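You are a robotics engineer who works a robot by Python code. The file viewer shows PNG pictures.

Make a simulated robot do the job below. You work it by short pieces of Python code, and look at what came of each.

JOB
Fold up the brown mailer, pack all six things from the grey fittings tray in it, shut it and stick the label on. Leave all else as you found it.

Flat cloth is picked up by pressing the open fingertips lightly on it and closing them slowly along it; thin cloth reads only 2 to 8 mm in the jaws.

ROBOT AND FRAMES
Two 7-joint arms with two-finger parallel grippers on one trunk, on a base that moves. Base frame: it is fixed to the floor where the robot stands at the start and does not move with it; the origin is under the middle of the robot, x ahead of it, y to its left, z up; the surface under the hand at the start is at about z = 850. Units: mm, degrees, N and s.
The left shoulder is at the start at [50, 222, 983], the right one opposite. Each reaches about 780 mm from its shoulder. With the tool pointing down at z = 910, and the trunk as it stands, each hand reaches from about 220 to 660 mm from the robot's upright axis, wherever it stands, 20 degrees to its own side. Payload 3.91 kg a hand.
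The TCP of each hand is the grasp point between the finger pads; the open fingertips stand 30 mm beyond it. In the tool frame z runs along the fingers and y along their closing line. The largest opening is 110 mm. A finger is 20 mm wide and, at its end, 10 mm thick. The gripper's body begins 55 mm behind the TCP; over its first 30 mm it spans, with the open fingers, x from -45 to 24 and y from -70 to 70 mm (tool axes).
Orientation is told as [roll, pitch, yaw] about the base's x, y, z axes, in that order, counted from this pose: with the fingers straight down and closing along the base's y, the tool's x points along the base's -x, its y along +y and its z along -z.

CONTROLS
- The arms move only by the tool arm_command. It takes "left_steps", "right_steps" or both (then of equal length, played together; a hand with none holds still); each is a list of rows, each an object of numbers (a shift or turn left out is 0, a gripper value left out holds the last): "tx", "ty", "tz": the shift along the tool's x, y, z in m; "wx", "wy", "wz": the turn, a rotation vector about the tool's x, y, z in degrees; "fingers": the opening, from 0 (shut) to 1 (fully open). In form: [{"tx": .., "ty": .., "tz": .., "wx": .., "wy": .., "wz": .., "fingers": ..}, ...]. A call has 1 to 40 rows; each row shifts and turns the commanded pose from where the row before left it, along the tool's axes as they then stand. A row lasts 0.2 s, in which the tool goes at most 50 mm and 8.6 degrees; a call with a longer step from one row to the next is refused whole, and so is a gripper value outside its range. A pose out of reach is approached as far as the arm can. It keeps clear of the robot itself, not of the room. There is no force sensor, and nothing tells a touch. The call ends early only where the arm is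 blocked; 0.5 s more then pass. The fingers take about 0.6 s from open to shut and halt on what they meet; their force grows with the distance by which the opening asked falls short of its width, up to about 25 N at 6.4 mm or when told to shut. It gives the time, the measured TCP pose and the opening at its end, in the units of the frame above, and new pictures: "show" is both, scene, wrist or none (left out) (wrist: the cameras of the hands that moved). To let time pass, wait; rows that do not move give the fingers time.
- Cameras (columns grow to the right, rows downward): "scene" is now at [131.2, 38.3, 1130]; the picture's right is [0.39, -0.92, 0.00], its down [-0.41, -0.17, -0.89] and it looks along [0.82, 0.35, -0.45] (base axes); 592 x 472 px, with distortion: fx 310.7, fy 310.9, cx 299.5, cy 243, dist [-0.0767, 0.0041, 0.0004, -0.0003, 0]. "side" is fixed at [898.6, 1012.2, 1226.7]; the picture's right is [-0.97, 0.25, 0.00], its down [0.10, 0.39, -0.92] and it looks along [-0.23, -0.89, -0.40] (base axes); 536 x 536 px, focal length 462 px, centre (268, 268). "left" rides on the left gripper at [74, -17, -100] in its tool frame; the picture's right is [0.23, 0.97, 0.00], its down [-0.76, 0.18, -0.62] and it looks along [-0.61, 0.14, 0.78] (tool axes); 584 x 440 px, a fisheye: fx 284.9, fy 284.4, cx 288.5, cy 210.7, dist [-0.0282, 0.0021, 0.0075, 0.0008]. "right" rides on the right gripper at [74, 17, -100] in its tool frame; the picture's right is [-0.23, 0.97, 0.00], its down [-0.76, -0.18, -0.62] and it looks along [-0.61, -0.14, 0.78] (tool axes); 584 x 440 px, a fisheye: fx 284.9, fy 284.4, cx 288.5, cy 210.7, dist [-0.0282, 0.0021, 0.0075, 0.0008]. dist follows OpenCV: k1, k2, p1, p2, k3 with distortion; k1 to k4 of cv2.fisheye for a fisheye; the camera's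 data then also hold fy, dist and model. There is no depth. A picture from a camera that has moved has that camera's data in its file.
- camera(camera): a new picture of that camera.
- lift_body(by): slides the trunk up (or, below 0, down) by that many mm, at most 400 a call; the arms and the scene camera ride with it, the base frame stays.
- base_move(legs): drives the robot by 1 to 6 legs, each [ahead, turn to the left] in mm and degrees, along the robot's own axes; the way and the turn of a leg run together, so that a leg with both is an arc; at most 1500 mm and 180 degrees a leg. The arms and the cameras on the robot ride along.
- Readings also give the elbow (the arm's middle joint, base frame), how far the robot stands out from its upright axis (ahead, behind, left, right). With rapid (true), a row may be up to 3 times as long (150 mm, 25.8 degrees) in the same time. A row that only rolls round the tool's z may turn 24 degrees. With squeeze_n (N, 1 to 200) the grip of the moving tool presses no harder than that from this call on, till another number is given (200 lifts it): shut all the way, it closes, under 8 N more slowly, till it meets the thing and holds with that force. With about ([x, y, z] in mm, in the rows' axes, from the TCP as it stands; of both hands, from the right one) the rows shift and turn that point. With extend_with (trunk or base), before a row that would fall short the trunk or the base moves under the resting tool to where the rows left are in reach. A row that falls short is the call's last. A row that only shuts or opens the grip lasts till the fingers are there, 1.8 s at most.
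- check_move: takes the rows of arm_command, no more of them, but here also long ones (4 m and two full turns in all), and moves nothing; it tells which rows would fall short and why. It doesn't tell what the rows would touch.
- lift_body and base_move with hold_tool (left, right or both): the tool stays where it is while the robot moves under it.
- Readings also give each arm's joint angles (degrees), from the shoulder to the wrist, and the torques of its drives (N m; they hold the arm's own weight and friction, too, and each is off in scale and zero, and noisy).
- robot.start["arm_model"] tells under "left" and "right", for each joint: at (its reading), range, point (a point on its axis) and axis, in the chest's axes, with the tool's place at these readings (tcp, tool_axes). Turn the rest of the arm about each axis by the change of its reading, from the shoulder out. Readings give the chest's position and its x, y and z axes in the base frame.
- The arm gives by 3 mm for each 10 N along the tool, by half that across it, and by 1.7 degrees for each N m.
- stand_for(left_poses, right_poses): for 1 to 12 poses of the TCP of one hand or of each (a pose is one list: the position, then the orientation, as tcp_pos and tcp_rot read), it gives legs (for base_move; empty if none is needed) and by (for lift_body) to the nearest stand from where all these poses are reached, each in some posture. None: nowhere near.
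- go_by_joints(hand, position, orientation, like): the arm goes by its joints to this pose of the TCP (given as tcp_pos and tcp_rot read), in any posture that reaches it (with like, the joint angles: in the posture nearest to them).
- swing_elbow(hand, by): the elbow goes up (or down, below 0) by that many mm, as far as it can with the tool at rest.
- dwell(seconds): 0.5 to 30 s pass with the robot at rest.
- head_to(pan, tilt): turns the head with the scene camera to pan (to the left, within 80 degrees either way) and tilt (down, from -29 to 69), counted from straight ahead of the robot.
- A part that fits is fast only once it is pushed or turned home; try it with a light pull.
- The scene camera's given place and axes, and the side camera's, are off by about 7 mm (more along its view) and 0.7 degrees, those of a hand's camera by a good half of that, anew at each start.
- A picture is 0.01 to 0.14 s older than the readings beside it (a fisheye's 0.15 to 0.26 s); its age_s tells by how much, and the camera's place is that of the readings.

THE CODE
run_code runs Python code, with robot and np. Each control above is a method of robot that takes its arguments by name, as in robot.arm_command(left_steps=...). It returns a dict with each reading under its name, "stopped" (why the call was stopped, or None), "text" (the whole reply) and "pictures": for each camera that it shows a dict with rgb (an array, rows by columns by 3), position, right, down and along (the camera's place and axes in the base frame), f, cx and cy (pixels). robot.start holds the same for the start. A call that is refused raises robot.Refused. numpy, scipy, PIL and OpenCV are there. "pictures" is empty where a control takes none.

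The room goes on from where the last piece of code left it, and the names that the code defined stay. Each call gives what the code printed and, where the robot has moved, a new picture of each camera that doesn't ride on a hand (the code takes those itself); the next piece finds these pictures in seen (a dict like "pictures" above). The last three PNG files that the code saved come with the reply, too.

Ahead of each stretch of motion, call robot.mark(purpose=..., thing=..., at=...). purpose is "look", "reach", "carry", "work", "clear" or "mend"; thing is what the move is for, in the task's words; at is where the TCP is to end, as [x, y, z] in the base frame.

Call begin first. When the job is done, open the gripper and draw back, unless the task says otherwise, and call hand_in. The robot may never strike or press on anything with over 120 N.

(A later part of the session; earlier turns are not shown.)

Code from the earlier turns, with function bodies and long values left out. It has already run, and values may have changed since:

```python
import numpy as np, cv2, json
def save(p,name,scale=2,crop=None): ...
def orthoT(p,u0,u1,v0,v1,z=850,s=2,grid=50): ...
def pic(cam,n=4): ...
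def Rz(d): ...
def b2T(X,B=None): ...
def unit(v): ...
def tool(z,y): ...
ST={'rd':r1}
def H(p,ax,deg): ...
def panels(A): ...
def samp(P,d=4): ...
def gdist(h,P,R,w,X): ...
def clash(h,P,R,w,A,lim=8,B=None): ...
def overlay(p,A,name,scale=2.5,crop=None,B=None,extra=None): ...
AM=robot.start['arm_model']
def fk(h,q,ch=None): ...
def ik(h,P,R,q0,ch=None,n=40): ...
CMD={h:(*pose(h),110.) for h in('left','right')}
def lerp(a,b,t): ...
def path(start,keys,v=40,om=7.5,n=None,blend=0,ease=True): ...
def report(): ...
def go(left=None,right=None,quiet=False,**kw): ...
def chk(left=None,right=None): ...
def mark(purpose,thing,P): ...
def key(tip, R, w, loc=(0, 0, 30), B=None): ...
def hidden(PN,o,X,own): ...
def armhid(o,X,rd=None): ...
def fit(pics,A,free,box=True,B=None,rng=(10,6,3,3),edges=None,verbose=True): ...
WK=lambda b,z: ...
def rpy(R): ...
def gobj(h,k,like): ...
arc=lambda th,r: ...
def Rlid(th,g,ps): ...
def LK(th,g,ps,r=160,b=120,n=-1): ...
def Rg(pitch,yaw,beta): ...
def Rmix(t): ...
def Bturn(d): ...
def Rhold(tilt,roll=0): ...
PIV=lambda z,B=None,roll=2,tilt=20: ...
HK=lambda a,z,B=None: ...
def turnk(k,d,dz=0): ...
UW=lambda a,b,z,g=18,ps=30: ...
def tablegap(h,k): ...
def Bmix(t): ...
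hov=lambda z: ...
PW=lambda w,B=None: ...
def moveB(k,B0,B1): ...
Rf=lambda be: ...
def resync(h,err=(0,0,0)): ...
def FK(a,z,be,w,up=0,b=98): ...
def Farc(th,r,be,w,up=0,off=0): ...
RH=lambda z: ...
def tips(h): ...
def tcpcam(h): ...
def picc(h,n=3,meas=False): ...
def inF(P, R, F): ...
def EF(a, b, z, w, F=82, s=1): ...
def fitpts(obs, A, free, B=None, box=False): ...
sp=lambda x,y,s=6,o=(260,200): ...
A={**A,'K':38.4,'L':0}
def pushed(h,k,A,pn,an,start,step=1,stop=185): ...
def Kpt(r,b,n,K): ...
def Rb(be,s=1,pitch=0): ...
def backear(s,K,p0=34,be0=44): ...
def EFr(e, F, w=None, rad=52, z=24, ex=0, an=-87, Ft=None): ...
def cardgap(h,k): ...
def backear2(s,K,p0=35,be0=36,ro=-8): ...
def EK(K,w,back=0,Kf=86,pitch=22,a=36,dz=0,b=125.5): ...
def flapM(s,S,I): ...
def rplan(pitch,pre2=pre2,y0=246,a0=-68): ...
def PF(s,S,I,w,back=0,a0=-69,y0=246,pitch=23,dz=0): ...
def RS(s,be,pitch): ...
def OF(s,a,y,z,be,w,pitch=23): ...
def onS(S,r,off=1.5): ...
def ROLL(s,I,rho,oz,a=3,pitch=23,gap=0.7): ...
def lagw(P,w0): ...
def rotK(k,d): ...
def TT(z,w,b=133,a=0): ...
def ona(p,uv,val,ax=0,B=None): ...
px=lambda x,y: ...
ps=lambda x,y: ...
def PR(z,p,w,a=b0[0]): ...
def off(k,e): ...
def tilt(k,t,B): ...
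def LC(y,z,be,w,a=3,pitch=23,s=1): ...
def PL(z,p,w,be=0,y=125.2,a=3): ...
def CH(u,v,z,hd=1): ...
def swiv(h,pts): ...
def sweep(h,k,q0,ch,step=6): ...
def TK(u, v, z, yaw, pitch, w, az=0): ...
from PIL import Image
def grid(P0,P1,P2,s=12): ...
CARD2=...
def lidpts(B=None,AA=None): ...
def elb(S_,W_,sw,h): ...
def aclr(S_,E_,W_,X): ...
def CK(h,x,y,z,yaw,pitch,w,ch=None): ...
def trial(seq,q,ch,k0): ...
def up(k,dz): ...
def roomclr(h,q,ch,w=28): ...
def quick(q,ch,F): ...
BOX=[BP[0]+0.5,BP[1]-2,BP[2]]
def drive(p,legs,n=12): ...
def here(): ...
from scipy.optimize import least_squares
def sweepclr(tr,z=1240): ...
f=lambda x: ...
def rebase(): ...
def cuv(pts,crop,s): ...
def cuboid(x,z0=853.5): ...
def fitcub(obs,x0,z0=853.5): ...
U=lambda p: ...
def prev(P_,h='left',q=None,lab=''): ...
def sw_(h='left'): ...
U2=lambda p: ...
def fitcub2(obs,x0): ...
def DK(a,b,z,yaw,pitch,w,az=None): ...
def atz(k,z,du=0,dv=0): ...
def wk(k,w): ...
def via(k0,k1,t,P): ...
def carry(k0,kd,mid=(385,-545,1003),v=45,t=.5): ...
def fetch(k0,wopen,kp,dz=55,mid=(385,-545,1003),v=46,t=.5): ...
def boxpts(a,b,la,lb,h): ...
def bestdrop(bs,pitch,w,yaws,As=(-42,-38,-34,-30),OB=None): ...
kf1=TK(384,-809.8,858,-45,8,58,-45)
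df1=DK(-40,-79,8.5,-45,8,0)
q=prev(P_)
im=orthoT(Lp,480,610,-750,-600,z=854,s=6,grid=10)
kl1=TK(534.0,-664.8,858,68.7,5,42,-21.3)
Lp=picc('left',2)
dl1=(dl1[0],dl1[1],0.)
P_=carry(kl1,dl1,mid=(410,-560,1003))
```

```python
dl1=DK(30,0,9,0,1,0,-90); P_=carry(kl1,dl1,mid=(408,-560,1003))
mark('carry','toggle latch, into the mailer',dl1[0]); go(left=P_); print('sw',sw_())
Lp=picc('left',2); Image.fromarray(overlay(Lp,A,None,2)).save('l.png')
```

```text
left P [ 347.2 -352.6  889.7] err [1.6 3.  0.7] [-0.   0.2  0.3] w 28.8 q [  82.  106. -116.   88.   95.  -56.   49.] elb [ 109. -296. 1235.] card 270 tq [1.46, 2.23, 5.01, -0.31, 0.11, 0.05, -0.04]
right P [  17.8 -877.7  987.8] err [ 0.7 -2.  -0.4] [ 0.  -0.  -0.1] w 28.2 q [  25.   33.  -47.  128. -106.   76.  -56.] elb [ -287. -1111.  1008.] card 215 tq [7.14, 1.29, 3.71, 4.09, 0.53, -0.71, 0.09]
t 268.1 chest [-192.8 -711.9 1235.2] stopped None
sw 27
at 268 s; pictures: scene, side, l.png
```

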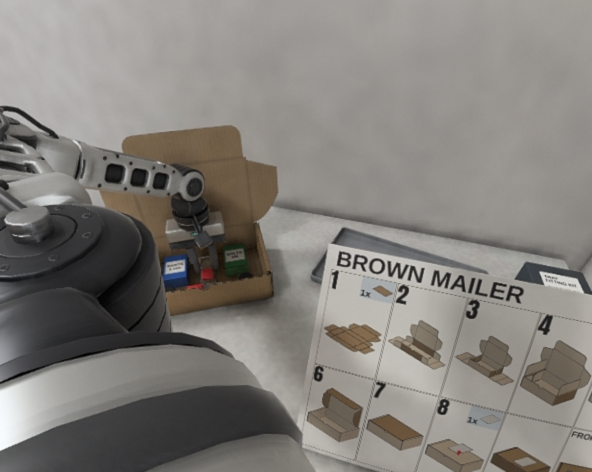

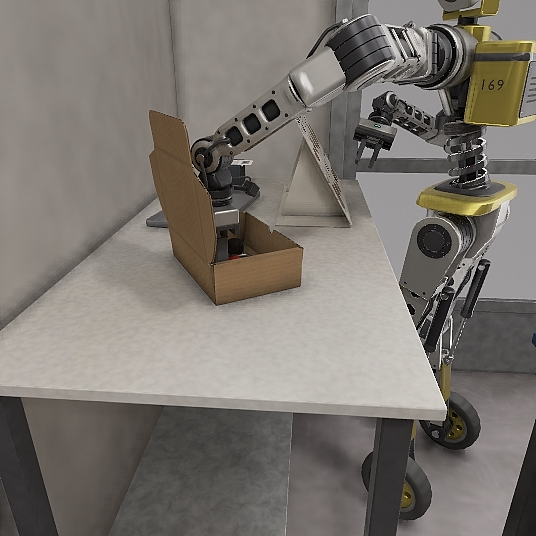

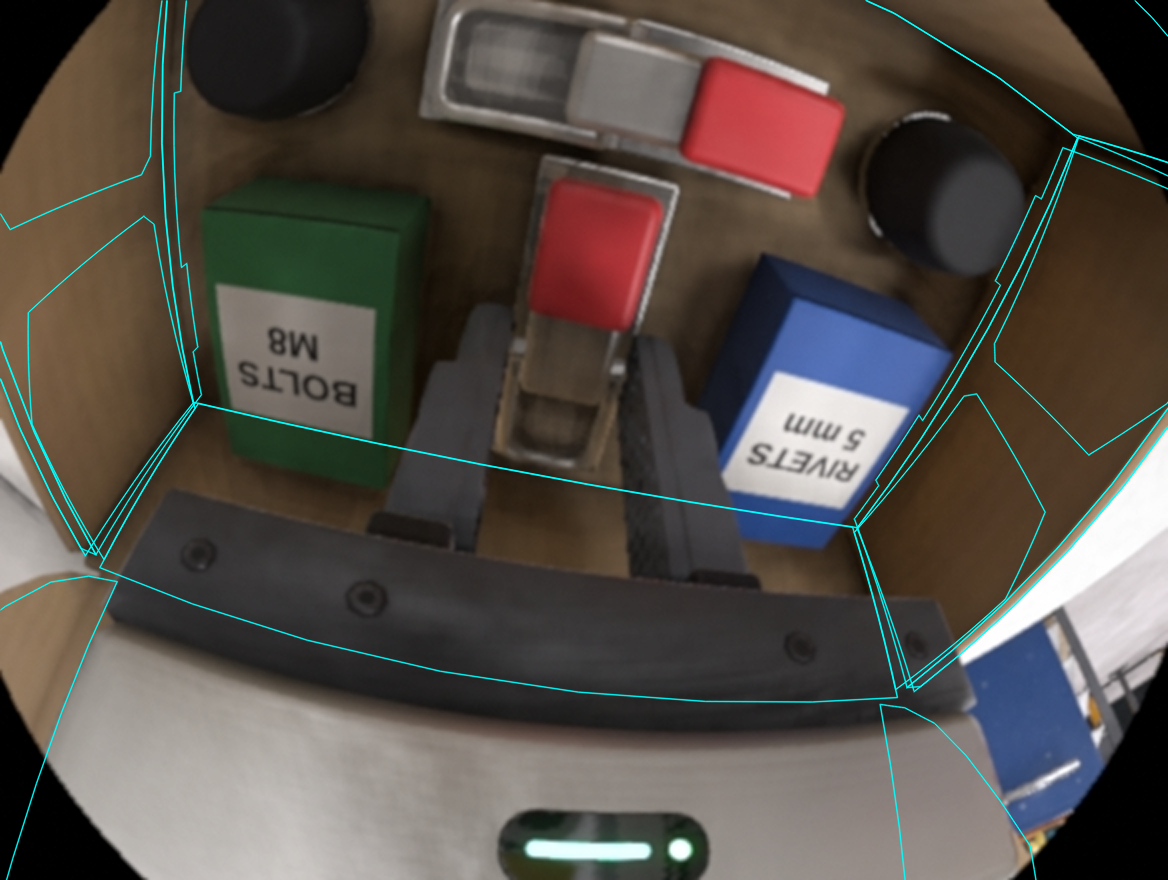

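```python
Lin=Lp
def Ms(AA):
    zc=1.0; MK=H((82.3,0,zc),(0,-1,0),AA['K']); ML=MK@H((155,0,zc),(0,-1,0),AA['L']); MT=ML@H((314.5,0,zc),(0,-1,0),AA['T'])
    return dict(K=MK,L=ML,T=MT,Wl=ML@H((0,117,zc),(1,0,0),AA['Wl']),Wr=ML@H((0,-117,zc),(-1,0,0),AA['Wr']))
def FK_(M,tip,z,y,w,B=None): return key((M@np.r_[tip,1.])[:3],M[:3,:3]@tool(z,y),w,B=B)
def WK(sg,AA,w,gam=70,s=100,d=36,back=0,dn=0,B=None):
    g=np.radians(gam); z=np.array([-np.sin(g),-sg*np.cos(g),0])
    return FK_(Ms(AA)['Wl' if sg>0 else 'Wr'],np.array([155+s,sg*(117+d),1+dn])-back*z,z,(0,0,-sg),w,B)
def TKk(AA,w,d=34,b=86,dl=0,back=0,dn=0,B=None):
    g=np.radians(dl); z=np.array([-np.sin(g),-np.cos(g),0]); x=np.array([-np.cos(g),np.sin(g),0])
    return FK_(Ms(AA)['T'],np.array([314.5+d,b,1+dn])-back*z,z,np.cross(z,x),w,B)
def AS(**kw): return {**A,**kw}
def lidseq(B,gam=70):
    Ls=[];Rs=[]
    for W in np.linspace(0,93,13): AA=AS(Wl=W,Wr=W); Ls.append(WK(1,AA,0,gam,B=B)); Rs.append(WK(-1,AA,0,gam,B=B))
    for L in np.linspace(0,55,9)[1:]: AA=AS(Wl=93,Wr=93,L=L); Ls.append(WK(1,AA,0,gam,B=B)); Rs.append(WK(-1,AA,0,gam,B=B))
    AA=AS(Wl=90,Wr=90,L=55)
    Ts=path(Ls[-1],[WK(1,AA,24,gam,back=55,B=B),TKk(AA,30,back=75,B=B),TKk(AA,30,B=B)],blend=1)
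    for T in np.linspace(0,100,13)[1:]: Ts.append(TKk(AS(Wl=90,Wr=90,L=55,T=T),0,B=B))
    for L in np.linspace(55,76,4)[1:]: Ts.append(TKk(AS(Wl=90,Wr=90,L=L,T=100),0,B=B))
    return Ls,Rs,Ts
def run(h,P_,q,ch):
    rg=np.array(AM[h]['range']); me=0;mm=999;mc=999;gc=999;tb=999;jm=0; Q=[]
    for k in P_:
        q,e,pts=ik(h,k[0],k[1],q,ch); me=max(me,e); m=np.minimum(q-rg[:,0],rg[:,1]-q); Q.append(q)
        if m.min()<mm: mm=m.min(); jm=m.argmin()+1
        if h=='right': mc=min(mc,aclr(pts[1],pts[3],pts[5],CARD2)); gc=min(gc,min(gdist(h,*k,CARD2[::3]).values()))
        tb=min(tb,pts[3][2]-850,pts[5][2]-850)
    return q,f'e{me:.0f} m{mm:.0f}(q{jm}) '+(f'card{mc:.0f}/{gc:.0f}' if h=='right' else f'low{tb:.0f}'),np.array(Q)
for (cu,cv,hd,cz),B in [((-320,-450,10,1236),(135,-260,5)),((-320,-450,18,1236),(135,-260,12)),((-290,-450,18,1236),(135,-240,15)),((-320,-450,25,1236),(135,-240,20)),((-290,-450,25,1236),(140,-220,20)),((-320,-450,18,1180),(135,-240,12))]:
    ch=CH(cu,cv,cz,hd); Ls,Rs,Ts=lidseq(B)
    ql=ik('left',*Ls[0][:2],[80,50,-80,95,70,-90,-20],ch,n=100)[0]; qr=ik('right',*Rs[0][:2],[85,15,-90,80,-110,90,-30],ch,n=100)[0]
    a=run('left',Ls,ql,ch); b=run('right',Rs,qr,ch); c=run('left',Ts,a[0],ch)
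    print((cu,cv,hd,cz),B,'| L',a[1],'| R',b[1],'| T',c[1]); print('   ',ql.round(),a[0].round(),c[0].round(),qr.round(),b[0].round())
```

```text
(-320, -450, 10, 1236) (135, -260, 5) | L e0 m15(q4) low184 | R e191 m2(q7) card87/99 | T e47 m2(q7) low91
    [ 86.  24. -78.  28.  99. -98. -88.] [ 49.  64. -91. 126. -26. -61. 104.] [  75.   45. -135.   60. -154.  -89.   46.] [  80.   17.  -70.   58.  -90.   88. -170.] [  95.   -9. -137.  109. -152.   99.  -31.]
(-320, -450, 18, 1236) (135, -260, 12) | L e0 m19(q4) low184 | R e211 m2(q7) card77/117 | T e26 m2(q3) low91
    [ 87.  13. -77.  21.  97. -96. -86.] [ 55.  51. -97. 123. -22. -70. 101.] [  76.   39. -134.   64. -152.  -81.   46.] [  78.   24.  -67.   59.  -90.   91. -170.] [  97.    0. -142.  117. -158.   98.  -28.]
(-290, -450, 18, 1236) (135, -240, 15) | L e0 m13(q4) low184 | R e203 m2(q7) card60/143 | T e25 m2(q3) low91
    [ 83.  30. -75.  47.  99. -95. -74.] [ 53.  56. -98. 129. -25. -74. 103.] [  77.   47. -135.   72. -153.  -78.   43.] [  78.   22.  -67.   62.  -90.   91. -170.] [  97.   -4. -141.  117. -157.  100.  -28.]
(-320, -450, 25, 1236) (135, -240, 20) | L e1 m6(q4) low184 | R e239 m2(q7) card69/157 | T e13 m2(q7) low91
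    [ 88.   3. -76.   8.  96. -95. -88.] [  61.   41. -102.  120.  -18.  -78.  103.] [  76.   36. -132.   66. -149.  -75.   46.] [  79.   26.  -66.   53.  -90.   93. -170.] [ 100.    7. -145.  120. -162.   94.  -27.]
(-290, -450, 25, 1236) (140, -220, 20) | L e0 m18(q4) low184 | R e218 m2(q7) card46/177 | T e18 m2(q3) low91
    [ 86.  17. -76.  32.  97. -95. -79.] [  57.   48. -100.  124.  -21.  -75.  102.] [  76.   40. -133.   68. -151.  -77.   45.] [  78.   26.  -66.   59.  -90.   92. -170.] [  98.    2. -144.  119. -161.   98.  -27.]
(-320, -450, 18, 1180) (135, -240, 12) | L e4 m6(q4) low184 | R e205 m2(q7) card68/135 | T e71 m2(q3) low91
    [  94.    9.  -81.    8.  101. -102.  -93.] [  68.   57. -100.  130.  -12.  -70.  100.] [  85.   45. -135.   71. -154.  -80.   51.] [  84.   20.  -64.   54.  -90.   96. -170.] [ 104.    2. -134.  120. -152.   98.  -34.]
at 268 s; pictures: none, as the robot has not moved
```

```python
def branches(h,P_,ch,N=40,top=4,seed=0):
    rg=np.array(AM[h]['range']); rs=np.random.RandomState(seed); out=[]
    for i in range(N):
        q,e,pts=ik(h,P_[0][0],P_[0][1],rg[:,0]+(rg[:,1]-rg[:,0])*rs.uniform(.12,.88,7),ch,n=80)
        if e>1 or any(np.abs(q-o[1]).max()<25 for o in out): continue
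        qe,s,Q=run(h,P_,q,ch); sc=float(s.split('m')[1].split('(')[0])-float(s.split()[0][1:])
        out.append((sc,q,qe,s,round(swiv(h,pts)),round(swiv(h,fk(h,qe,ch)[2])),np.abs(np.diff(Q,axis=0)).max()))
    out.sort(key=lambda x:-x[0])
    for o in out[:top]: print('  ',o[1].round(),'->',o[2].round(),o[3],'sw',o[4],o[5],'maxstep',round(o[6]))
    return out
ch=CH(-305,-450,1236,14); B=(135,-255,10); Ls,Rs,Ts=lidseq(B)
print('R'); oR=branches('right',Rs,ch,top=6)
print('T'); oT=branches('left',Ts[-16:],ch,top=6)
print('L'); oL=branches('left',Ls,ch,top=6)
```

```text
R
   [ 112.   10. -144.   59.  162.  -62.  -69.] -> [  85.    5. -129.  114.   12. -105.  136.] e0 m10(q6) card108/116 sw 53 20 maxstep 14
   [ 74.  17. -57.  59.  80. -96. -48.] -> [  75.   11. -120.  114.    1. -106.  123.] e0 m9(q6) card69/116 sw -32 6 maxstep 11
   [  62.    2.  -20.   59.   44. -113.  -58.] -> [  74.   12. -118.  114.   -0. -106.  122.] e0 m9(q6) card70/116 sw -71 4 maxstep 12
   [ 100.   19. -113.   59.  -52.   71.  125.] -> [  88.    2. -132.  114.   15. -104.  140.] e265 m2(q3) card122/116 sw 21 25 maxstep 50
   [ 112.   11. -142.   59.  -21.   62.  113.] -> [  88.    2. -132.  114.   15. -104.  140.] e265 m2(q3) card122/116 sw 51 25 maxstep 50
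T
   [ 58.  63. -82.  84.  -6.  72.  17.] -> [  36.   50.  -61.   68.  -20.   80. -108.] e0 m35(q6) low91 sw 6 -4 maxstep 9
   [ 34.  57. -46.  84. -24.  76.  31.] -> [ 21.  40. -29.  68. -44.  88. -95.] e0 m27(q6) low91 sw -14 -31 maxstep 10
   [ 19.  26.   3.  84. -63. 100.  55.] -> [ 18.  32. -14.  68. -56.  95. -90.] e0 m17(q6) low91 sw -64 -46 maxstep 11
   [  99.   53. -145.   84.   28.   77.   -8.] -> [  60.   52. -103.   68.    6.   78. -124.] e0 m12(q3) low91 sw 42 23 maxstep 9
   [  19.   21.    9.   84.  112. -104. -123.] -> [  20.    9.   22.   64.   94. -113. -170.] e326 m2(q6) low81 sw -71 -89 maxstep 10
   [  31.   55.  -40.   84.  152.  -77. -147.] -> [  20.    9.   22.   64.   94. -113. -170.] e326 m2(q6) low81 sw -18 -89 maxstep 11
L
   [  78.   25.  -57.   41.   82. -102.  -79.] -> [ 36.  59. -78. 128. -26. -65.  95.] e0 m14(q4) low184 sw -30 -8 maxstep 16
   [ 80.  -9.  62.  41. 132. 113.  65.] -> [108. -21. 145. 133. 162.  86.  30.] e200 m2(q2) low245 sw -152 138 maxstep 26
   [ 98. -10. 116.  41.  80.  96.  59.] -> [108. -21. 145. 133. 162.  86.  30.] e200 m2(q2) low245 sw 154 138 maxstep 26
   [106.  -3. 144.  41.  53.  86.  63.] -> [108. -21. 145. 133. 162.  86.  30.] e200 m2(q2) low245 sw 125 138 maxstep 26
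   [  83.  -11.   72.   41.  -58. -110. -117.] -> [ 105.  -21.  145.  137.   17.  -90. -145.] e230 m2(q2) low240 sw -162 141 maxstep 26
   [ 100.   26. -121.   41.  -43.   83.   94.] -> [  75.   55. -123.  128.  -23.  -74.  117.] e304 m2(q3) low184 sw 28 16 maxstep 91
at 268 s; pictures: none, as the robot has not moved
```

```python
k1=wk(CMD['left'],40); lt=CK('left',215,470,-150,5,12,30)
print(lt[0].round())
P_=[k1]+path(k1,[up(k1,60),atz(k1,1010,-25,-25),wk(lt,30)],v=46,om=8,blend=2); prev(P_); print(chk(left=P_))
mark('clear','packed mailer',lt[0]); go(left=P_)
p0=here(); TG=(-305,-460,14)
f=lambda x:[[x[0],0],[-40,TG[2]-p0[2]],[x[1],0]]
r=least_squares(lambda x:np.array(drive(p0,f(x))[-1][:2])-TG[:2],[-300,150]); legsQ=[[round(float(a),1),round(float(b),1)] for a,b in f(r.x)]; print(legsQ,drive(p0,legsQ)[-1],sweepclr(drive(p0,legsQ)))
Lp=picc('left',3); save(Lp,'l.png',2)
```

```text
[ 265. -473. 1085.]
 rows 13 e 0.0 arm-card 205 arm-lid 23 grip-card 116 grip-lid 15 grip-walls 50 marg 12 sw -3 [ 89. 127. -81. 132.  94. -84.  10.]
every row is in reach
left P [ 265.3 -472.3 1085.8] err [-0.1  0.4  0.6] [0.1 0.2 0.2] w 29.9 q [ 90. 126. -82. 131.  93. -84.  10.] elb [  11. -273. 1243.] card 256 tq [-1.1, -0.02, 5.2, -0.06, 0.02, 0.09, 0.03]
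right P [  17.8 -877.8  987.8] err [ 0.7 -2.1 -0.4] [0. 0. 0.] w 28.2 q [  25.   33.  -47.  128. -106.   76.  -57.] elb [ -288. -1111.  1009.] card 217 tq [6.63, 1.27, 3.64, 4.04, 0.52, -0.72, 0.08]
t 271.7 chest [-194.1 -711.5 1238.2] stopped None
[[-322.9, 0.0], [-40.0, 51.9], [187.5, 0.0]] (np.float64(-304.99563501716364), np.float64(-459.882886087825), np.float64(14.044338591672293)) {'rear': -231, 'thigh': -58, 'knee': -254, 'wall': 79, 'card': 68, 'lid': 138}
at 272 s; pictures: scene, side, l.png
```

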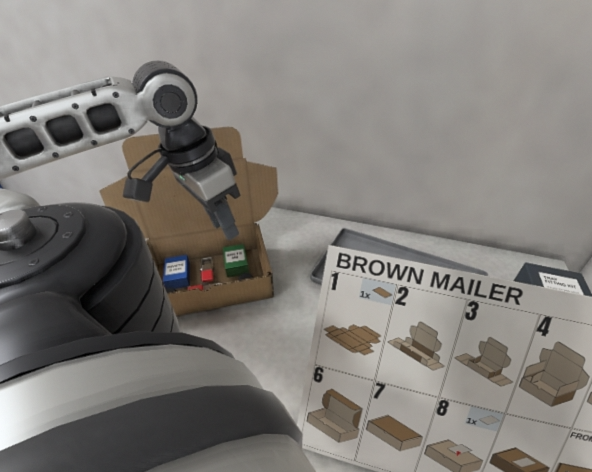

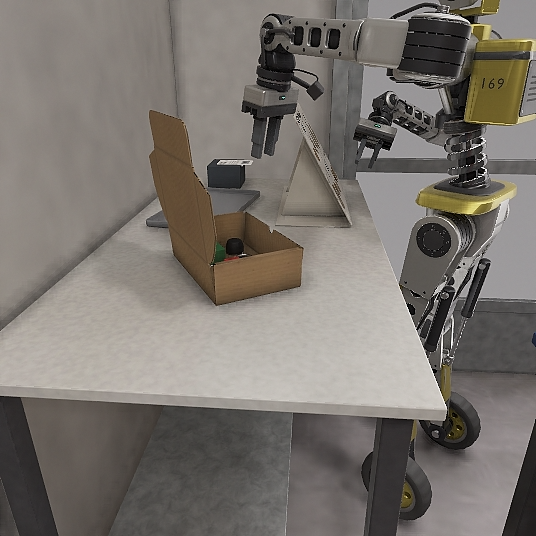

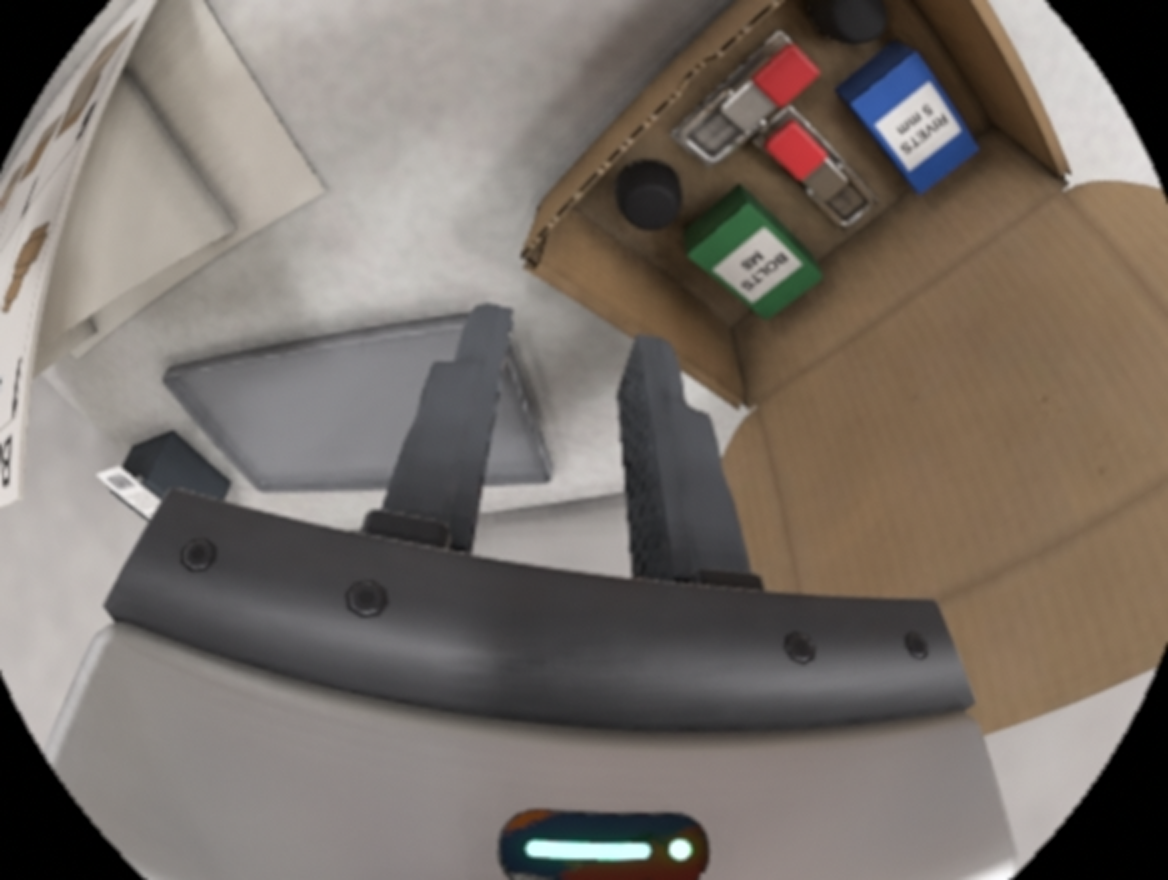

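```python
Lpk=Lp
mark('reach','brown mailer, to shut it with both hands',CK('left',215,470,-150,5,12,30,CH(TG[0],TG[1],1236,TG[2]))[0])
rd=robot.base_move(legs=legsQ); ST['rd']=rd; rebase(); report(); print(here())
rd=robot.head_to(pan=12,tilt=48); ST['rd']=rd
S=pic('scene',3); sd=pic('side',3)
Image.fromarray(overlay(S,A,None,3,(150,40,500,330))).save('a.png'); Image.fromarray(overlay(Lpk,A,None,2)).save('b.png')
```

```text
left P [-211.6   51.8 1085.7] err [0. 0. 0.] [0. 0. 0.] w 29.9 q [ 90. 126. -82. 131.  93. -84.  10.] elb [-525.  -31. 1243.] card 663 tq [-0.51, 0.06, 4.92, -0.07, -0.02, 0.13, -0.01]
right P [ -39.8 -392.7  987.5] err [0. 0. 0.] [0. 0. 0.] w 28.2 q [  25.   33.  -47.  128. -106.   76.  -57.] elb [ -42. -774. 1009.] card 162 tq [6.75, 1.81, 3.9, 4.03, 0.56, -0.73, 0.07]
t 277.6 chest [-302.1 -460.1 1237.4] stopped None
(np.float64(-302.12972625588867), np.float64(-460.1462794726713), np.float64(14.652612783349008))
at 279 s; pictures: scene, side, a.png, b.png
```

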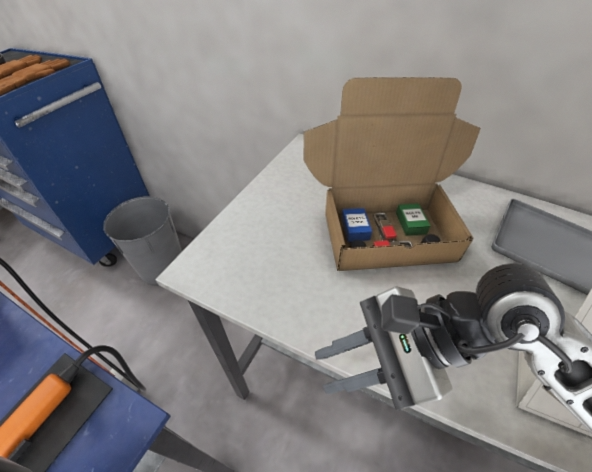

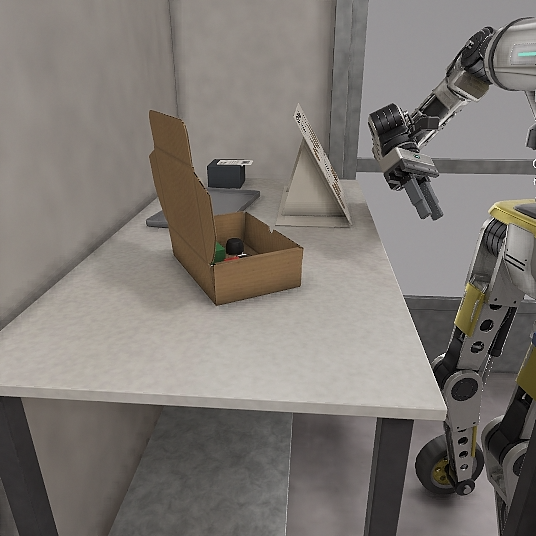

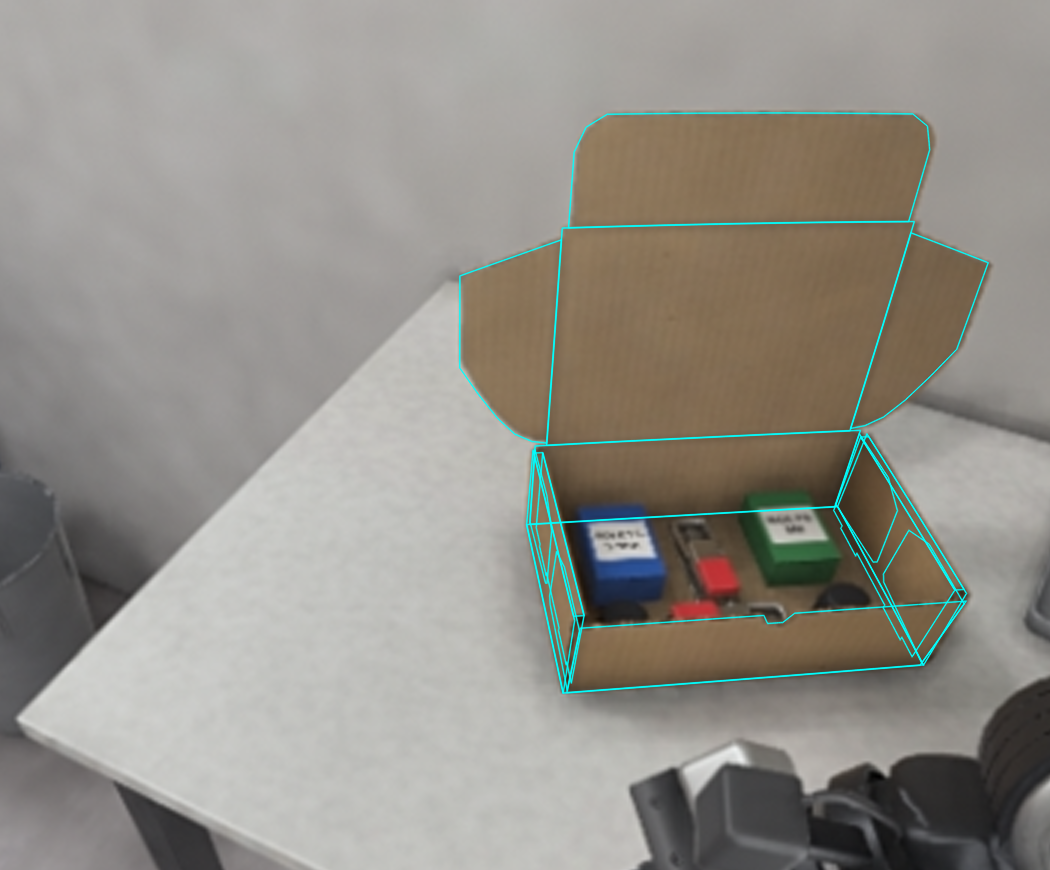

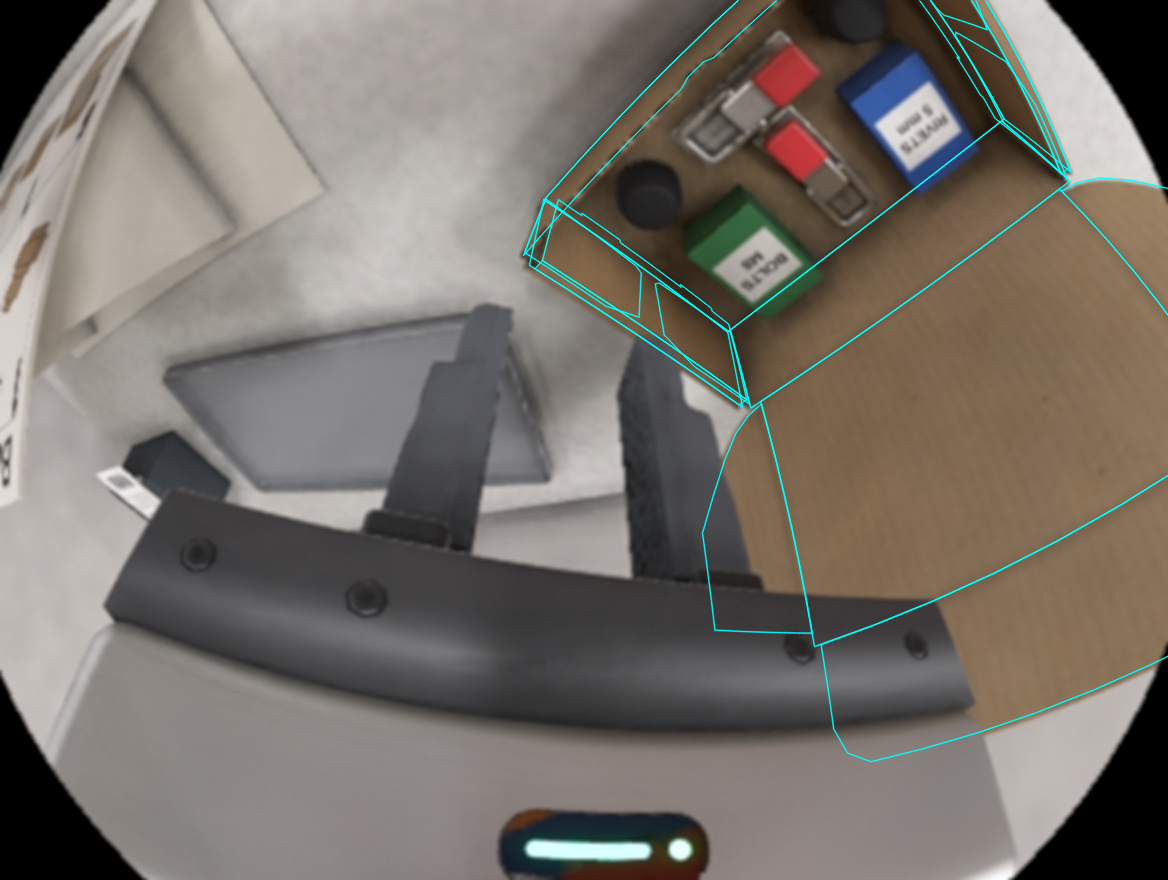

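```python
BOX=[BOX[0]+0.5,BOX[1]-0.5,BOX[2]]
g0=key((-42,124.5,44),Rhold(20),30); gh=(g0[0]-52*g0[1][:,2],g0[1],30.)
P_=path(CMD['left'],[(np.array([60,-150,1060.]),lerp(CMD['left'],g0,.65)[1],30),up(gh,25),gh,g0],v=46,om=8,blend=2); q=prev(P_); print(clash('left',*g0,A,10))
BQ=[135,-255,10]; B0=list(BOX); g1=wk(g0,0)
drag=[moveB(g1,B0,list(np.array(B0)+(np.array(BQ)-B0)*t)) for t in np.linspace(0,1,6)[1:]]
PD=path(g1,drag,v=26,om=5); prev(PD,q=q); print(chk(left=P_+PD))
mark('reach','packed mailer (left wall)',g0[0]); go(left=P_+[g0])
Lp=picc('left',2); Image.fromarray(overlay(Lp,A,None,2)).save('l.png')
```

```text
rows 15 e 0.1 arm-card 277 arm-lid 172 grip-card 247 grip-lid 118 grip-walls 11 marg 6 sw -4 [ 74.  11. -93.  73.  56. -78.  85.]
[]
 rows 10 e 0.0 arm-card 290 arm-lid 174 grip-card 260 grip-lid 121 grip-walls -5 marg 28 sw 4 [ 73.  56. -97. 116.  53. -65.  64.]
every row is in reach
left P [ 212.8 -296.2  923. ] err [ 2.1 -1.6  0.8] [-0.1 -0.2  0. ] w 29.9 q [ 74.  10. -93.  73.  56. -78.  86.] elb [ -37. -128. 1156.] card 329 tq [14.45, -0.73, 5.38, 1.29, -0.46, 0.09, 0.0]
right P [ -39.6 -392.7  987.6] err [ 0.2 -0.   0.1] [0. 0. 0.] w 28.2 q [  25.   33.  -47.  128. -106.   76.  -56.] elb [ -38. -776. 1012.] card 160 tq [6.66, 1.8, 3.86, 4.11, 0.51, -0.7, 0.07]
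t 282.7 chest [-300.5 -458.9 1236.3] stopped None
at 283 s; pictures: scene, side, l.png
```

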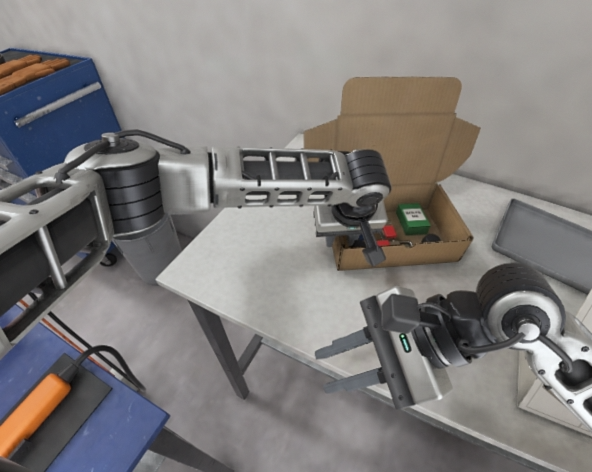

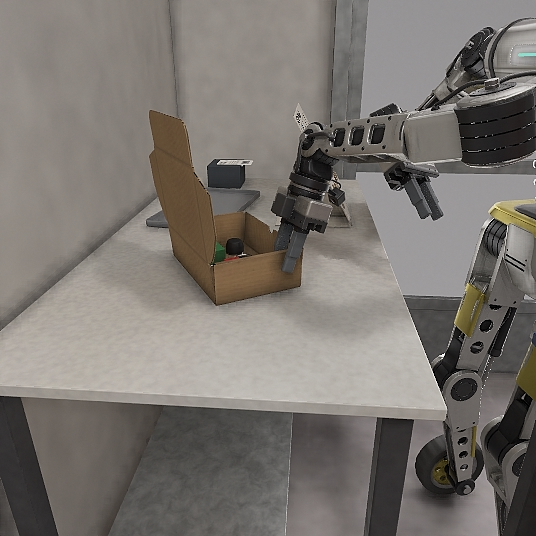

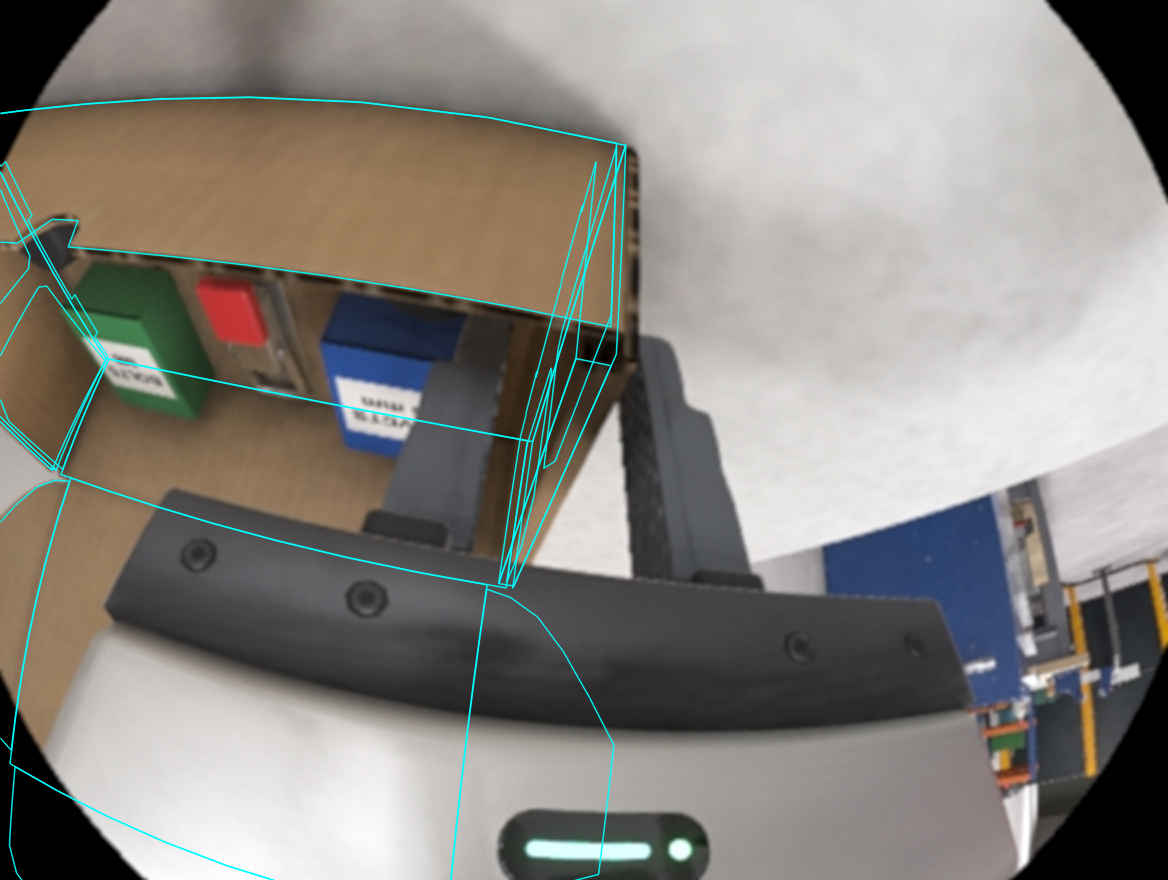

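```python
go(left=[g1],quiet=True); print(ST['rd']['left_grip_width'])
PD=[up(k,0.8) for k in PD]
mark('carry','packed mailer, to the front of the table for shutting',PD[-1][0]); go(left=PD)
BOX=list(BQ); S=pic('scene',3); sd=pic('side',3); Lp=picc('left',3)
Image.fromarray(overlay(S,A,None,3,(130,60,480,380))).save('a.png'); Image.fromarray(overlay(sd,A,None,4,(210,90,420,360))).save('b.png'); Image.fromarray(overlay(Lp,A,None,2)).save('l.png')
```

```text
9.0
left P [  63.3 -143.1  924.5] err [ 1.4 -1.6  1.5] [ 0.2 -0.3  0.3] w 9.0 q [ 74.  56. -99. 116.  52. -65.  66.] elb [-195.   40. 1186.] card 532 tq [10.68, 3.23, 5.66, 1.9, -0.71, 0.01, -0.14]
right P [ -39.3 -392.8  987.4] err [ 0.4 -0.1 -0.1] [ 0.  -0.  -0.1] w 28.2 q [  25.   33.  -47.  128. -106.   76.  -57.] elb [ -40. -777. 1010.] card 162 tq [7.64, 1.39, 3.73, 4.14, 0.46, -0.68, 0.11]
t 285.6 chest [-300.5 -458.6 1239.1] stopped None
at 286 s; pictures: scene, side, a.png, b.png, l.png
```

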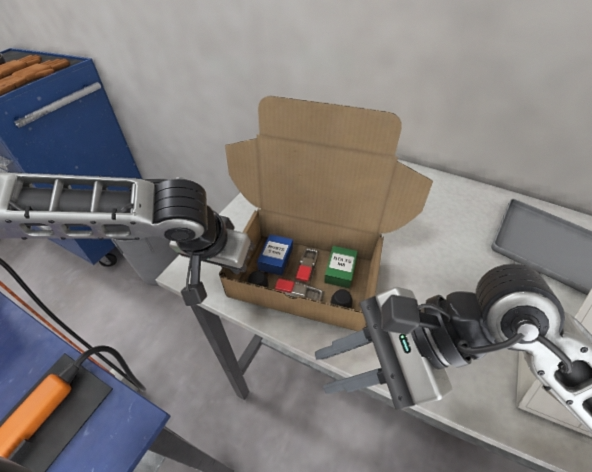

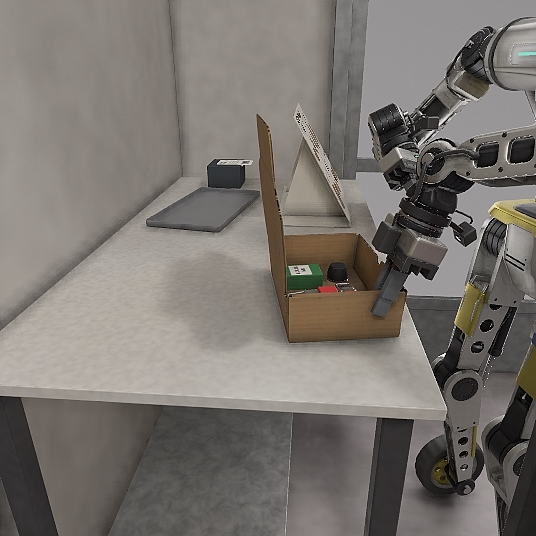

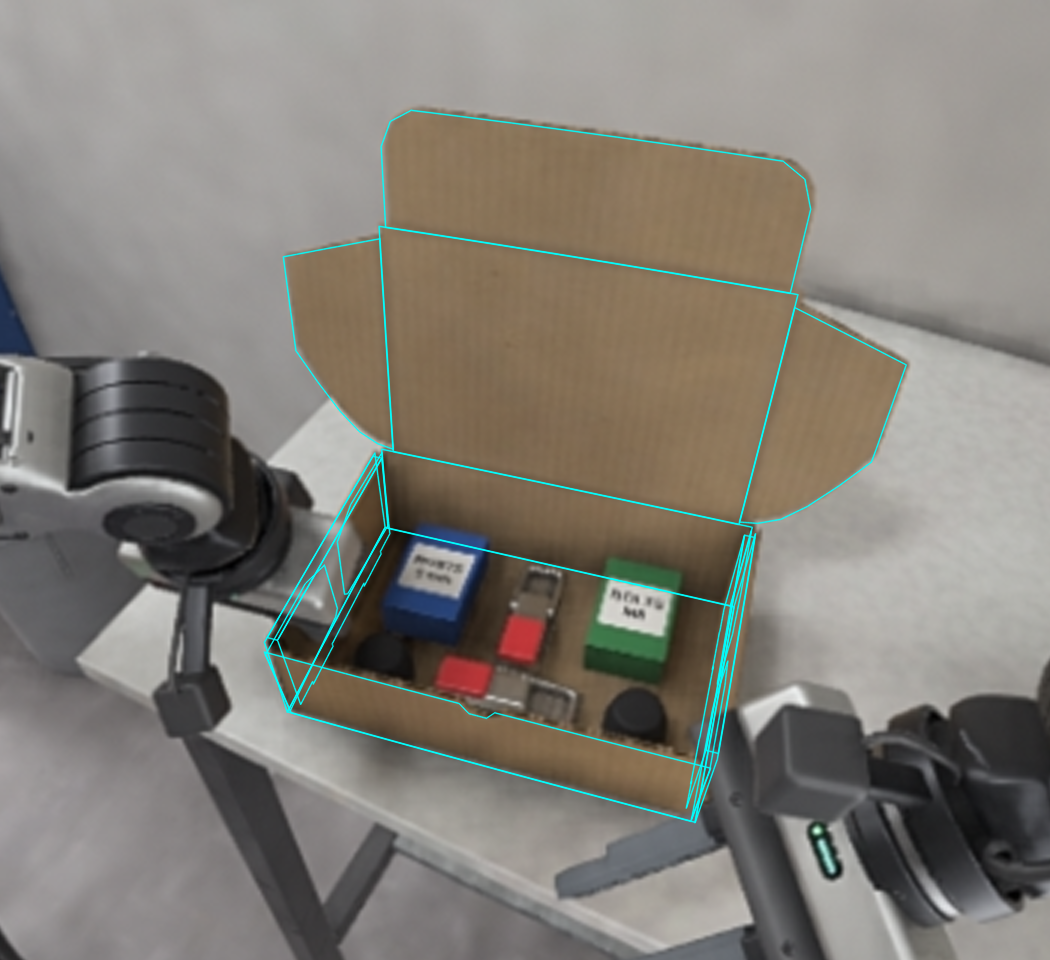

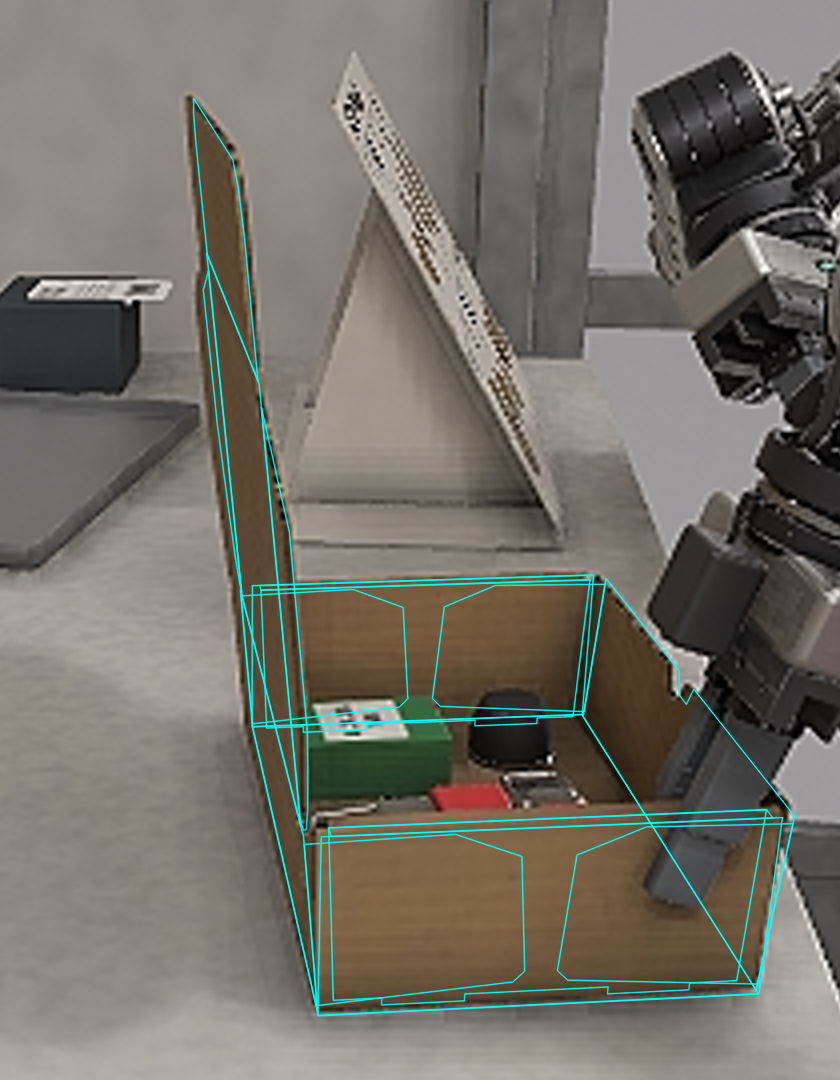

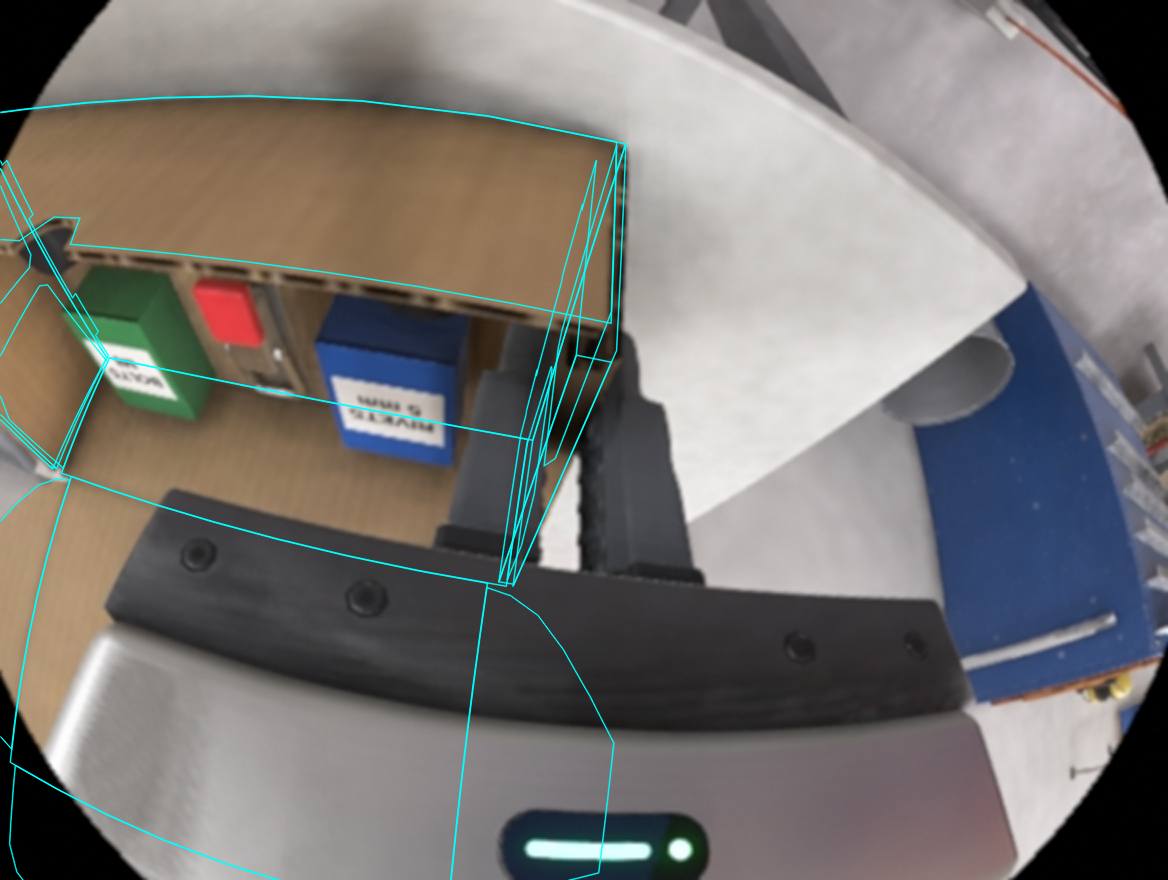

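```python
A2,B2=fit([S,sd],A,['L'],B=[137,-257,10],rng=(3,2,2),edges={'T':[1,2,3,4,5,6,7],'Wl':[1,2,3,4,5,6],'Wr':[1,2,3,4,5,6],'F':[0]})
BOX=list(B2); A['L']=A2['L']
Ls,Rs,Ts=lidseq(BOX)
kRp=WK(-1,A,34,back=75); e,res=sweep('right',kRp,[80,17,-75,65,90,-90,-48],None,step=8)
print([(round(r[0]),r[2].round().tolist()) for r in res if -30<r[0]<30][::2])
ALL=np.vstack([b2T(samp(Q)) for n,Q in panels(A).items()])[::3]
qn=np.array(ST['rd']['right_joint angles'])
for s0 in(-10,10):
    qt=min(res,key=lambda r:abs(r[0]-s0))[2]; s=''
    for t in np.linspace(0,1,9):
        P,R,pts,_=fk('right',qn+(qt-qn)*t); s+=f"{P.round()} box{min(gdist('right',P,R,28.,ALL).values()):.0f} card{aclr(pts[1],pts[3],pts[5],CARD2):.0f} | "
    print(qt.round(),s)
    print(run('right',path(kRp,[Rs[0]])+Rs,qt,None)[1])
```

```text
fit box [ 138.6 -257.5   10.7] {'L': np.float64(0.1)} n [147, 138] med 0.49
[(-26, [84.0, 21.0, -62.0, 58.0, 89.0, -99.0, -48.0]), (-10, [91.0, 23.0, -79.0, 58.0, 103.0, -91.0, -49.0]), (0, [96.0, 24.0, -90.0, 58.0, 112.0, -87.0, -51.0]), (10, [102.0, 23.0, -101.0, 58.0, 121.0, -82.0, -53.0]), (20, [107.0, 22.0, -111.0, 58.0, 130.0, -78.0, -56.0])]
[ 91.  23. -79.  58. 103. -91. -49.] [ -40. -391.  989.] box91 card112 | [ -27. -337. 1064.] box119 card94 | [  41. -301. 1138.] box120 card81 | [ 149. -285. 1178.] box42 card69 | [ 262. -293. 1173.] box-8 card61 | [ 342. -324. 1134.] box-4 card58 | [ 365. -365. 1092.] box7 card63 | [ 335. -400. 1082.] box38 card84 | [ 276. -424. 1121.] box39 card117 | 
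e0 m10(q6) card82/115
[ 102.   23. -101.   58.  121.  -82.  -53.] [ -40. -391.  989.] box91 card112 | [ -43. -339. 1059.] box114 card92 | [  11. -298. 1125.] box131 card78 | [ 109. -268. 1155.] box63 card70 | [ 220. -263. 1139.] box-3 card65 | [ 303. -293. 1097.] box-20 card64 | [ 337. -345. 1063.] box-9 card74 | [ 321. -395. 1066.] box22 card104 | [ 276. -424. 1121.] box39 card148 | 
e0 m10(q6) card95/115
at 286 s; pictures: none, as the robot has not moved
```

```python
out=[]
for P0 in [(120,-470,1130),(160,-470,1130),(190,-470,1140),(200,-500,1170),(140,-520,1170),(220,-470,1180)]:
  for yawd in(0,-25,-50):
    km=(np.array(P0,float),Rz(yawd)@kRp[1],34.)
    e,res=sweep('right',km,[80,20,-75,85,95,-90,-30],None,step=10)
    if e>1: continue
    for s0 in(-20,0,15):
        qt=min(res,key=lambda r:abs(r[0]-s0))[2]; cb=cc=999; L_=0; Pp=None; umax=-999
        for t in np.linspace(0,1,11):
            P,R,pts,_=fk('right',qn+(qt-qn)*t); cb=min(cb,min(gdist('right',P,R,28.,ALL[::3]).values())); cc=min(cc,aclr(pts[1],pts[3],pts[5],CARD2[::2]))
            if Pp is not None: L_+=np.linalg.norm(P-Pp)
            Pp=P
        out.append((round(min(cb,70)-0.05*(L_+np.linalg.norm(km[0]-kRp[0]))),P0,yawd,s0,qt.round().tolist(),round(cb),round(cc),round(L_)))
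for o in sorted(out,reverse=True)[:8]: print(o)
```

```text
(32, (120, -470, 1130), -50, 15, [119.0, 48.0, -109.0, 121.0, 100.0, -64.0, 37.0], 85, 83, 603)
(29, (140, -520, 1170), -50, 15, [130.0, 55.0, -115.0, 118.0, 110.0, -68.0, 24.0], 73, 86, 643)
(29, (140, -520, 1170), -50, 0, [106.0, 57.0, -87.0, 118.0, 101.0, -81.0, 27.0], 81, 90, 652)
(28, (140, -520, 1170), -50, -20, [83.0, 53.0, -59.0, 118.0, 93.0, -95.0, 29.0], 84, 93, 675)
(28, (120, -470, 1130), -50, 0, [101.0, 49.0, -88.0, 121.0, 93.0, -76.0, 38.0], 67, 86, 613)
(27, (120, -470, 1130), -25, 15, [116.0, 48.0, -107.0, 116.0, 110.0, -65.0, 3.0], 66, 83, 611)
(25, (140, -520, 1170), -25, -20, [82.0, 53.0, -58.0, 112.0, 100.0, -95.0, 1.0], 68, 93, 689)
(23, (200, -500, 1170), -25, -20, [84.0, 45.0, -61.0, 97.0, 97.0, -96.0, -8.0], 64, 86, 700)
at 286 s; pictures: none, as the robot has not moved
```

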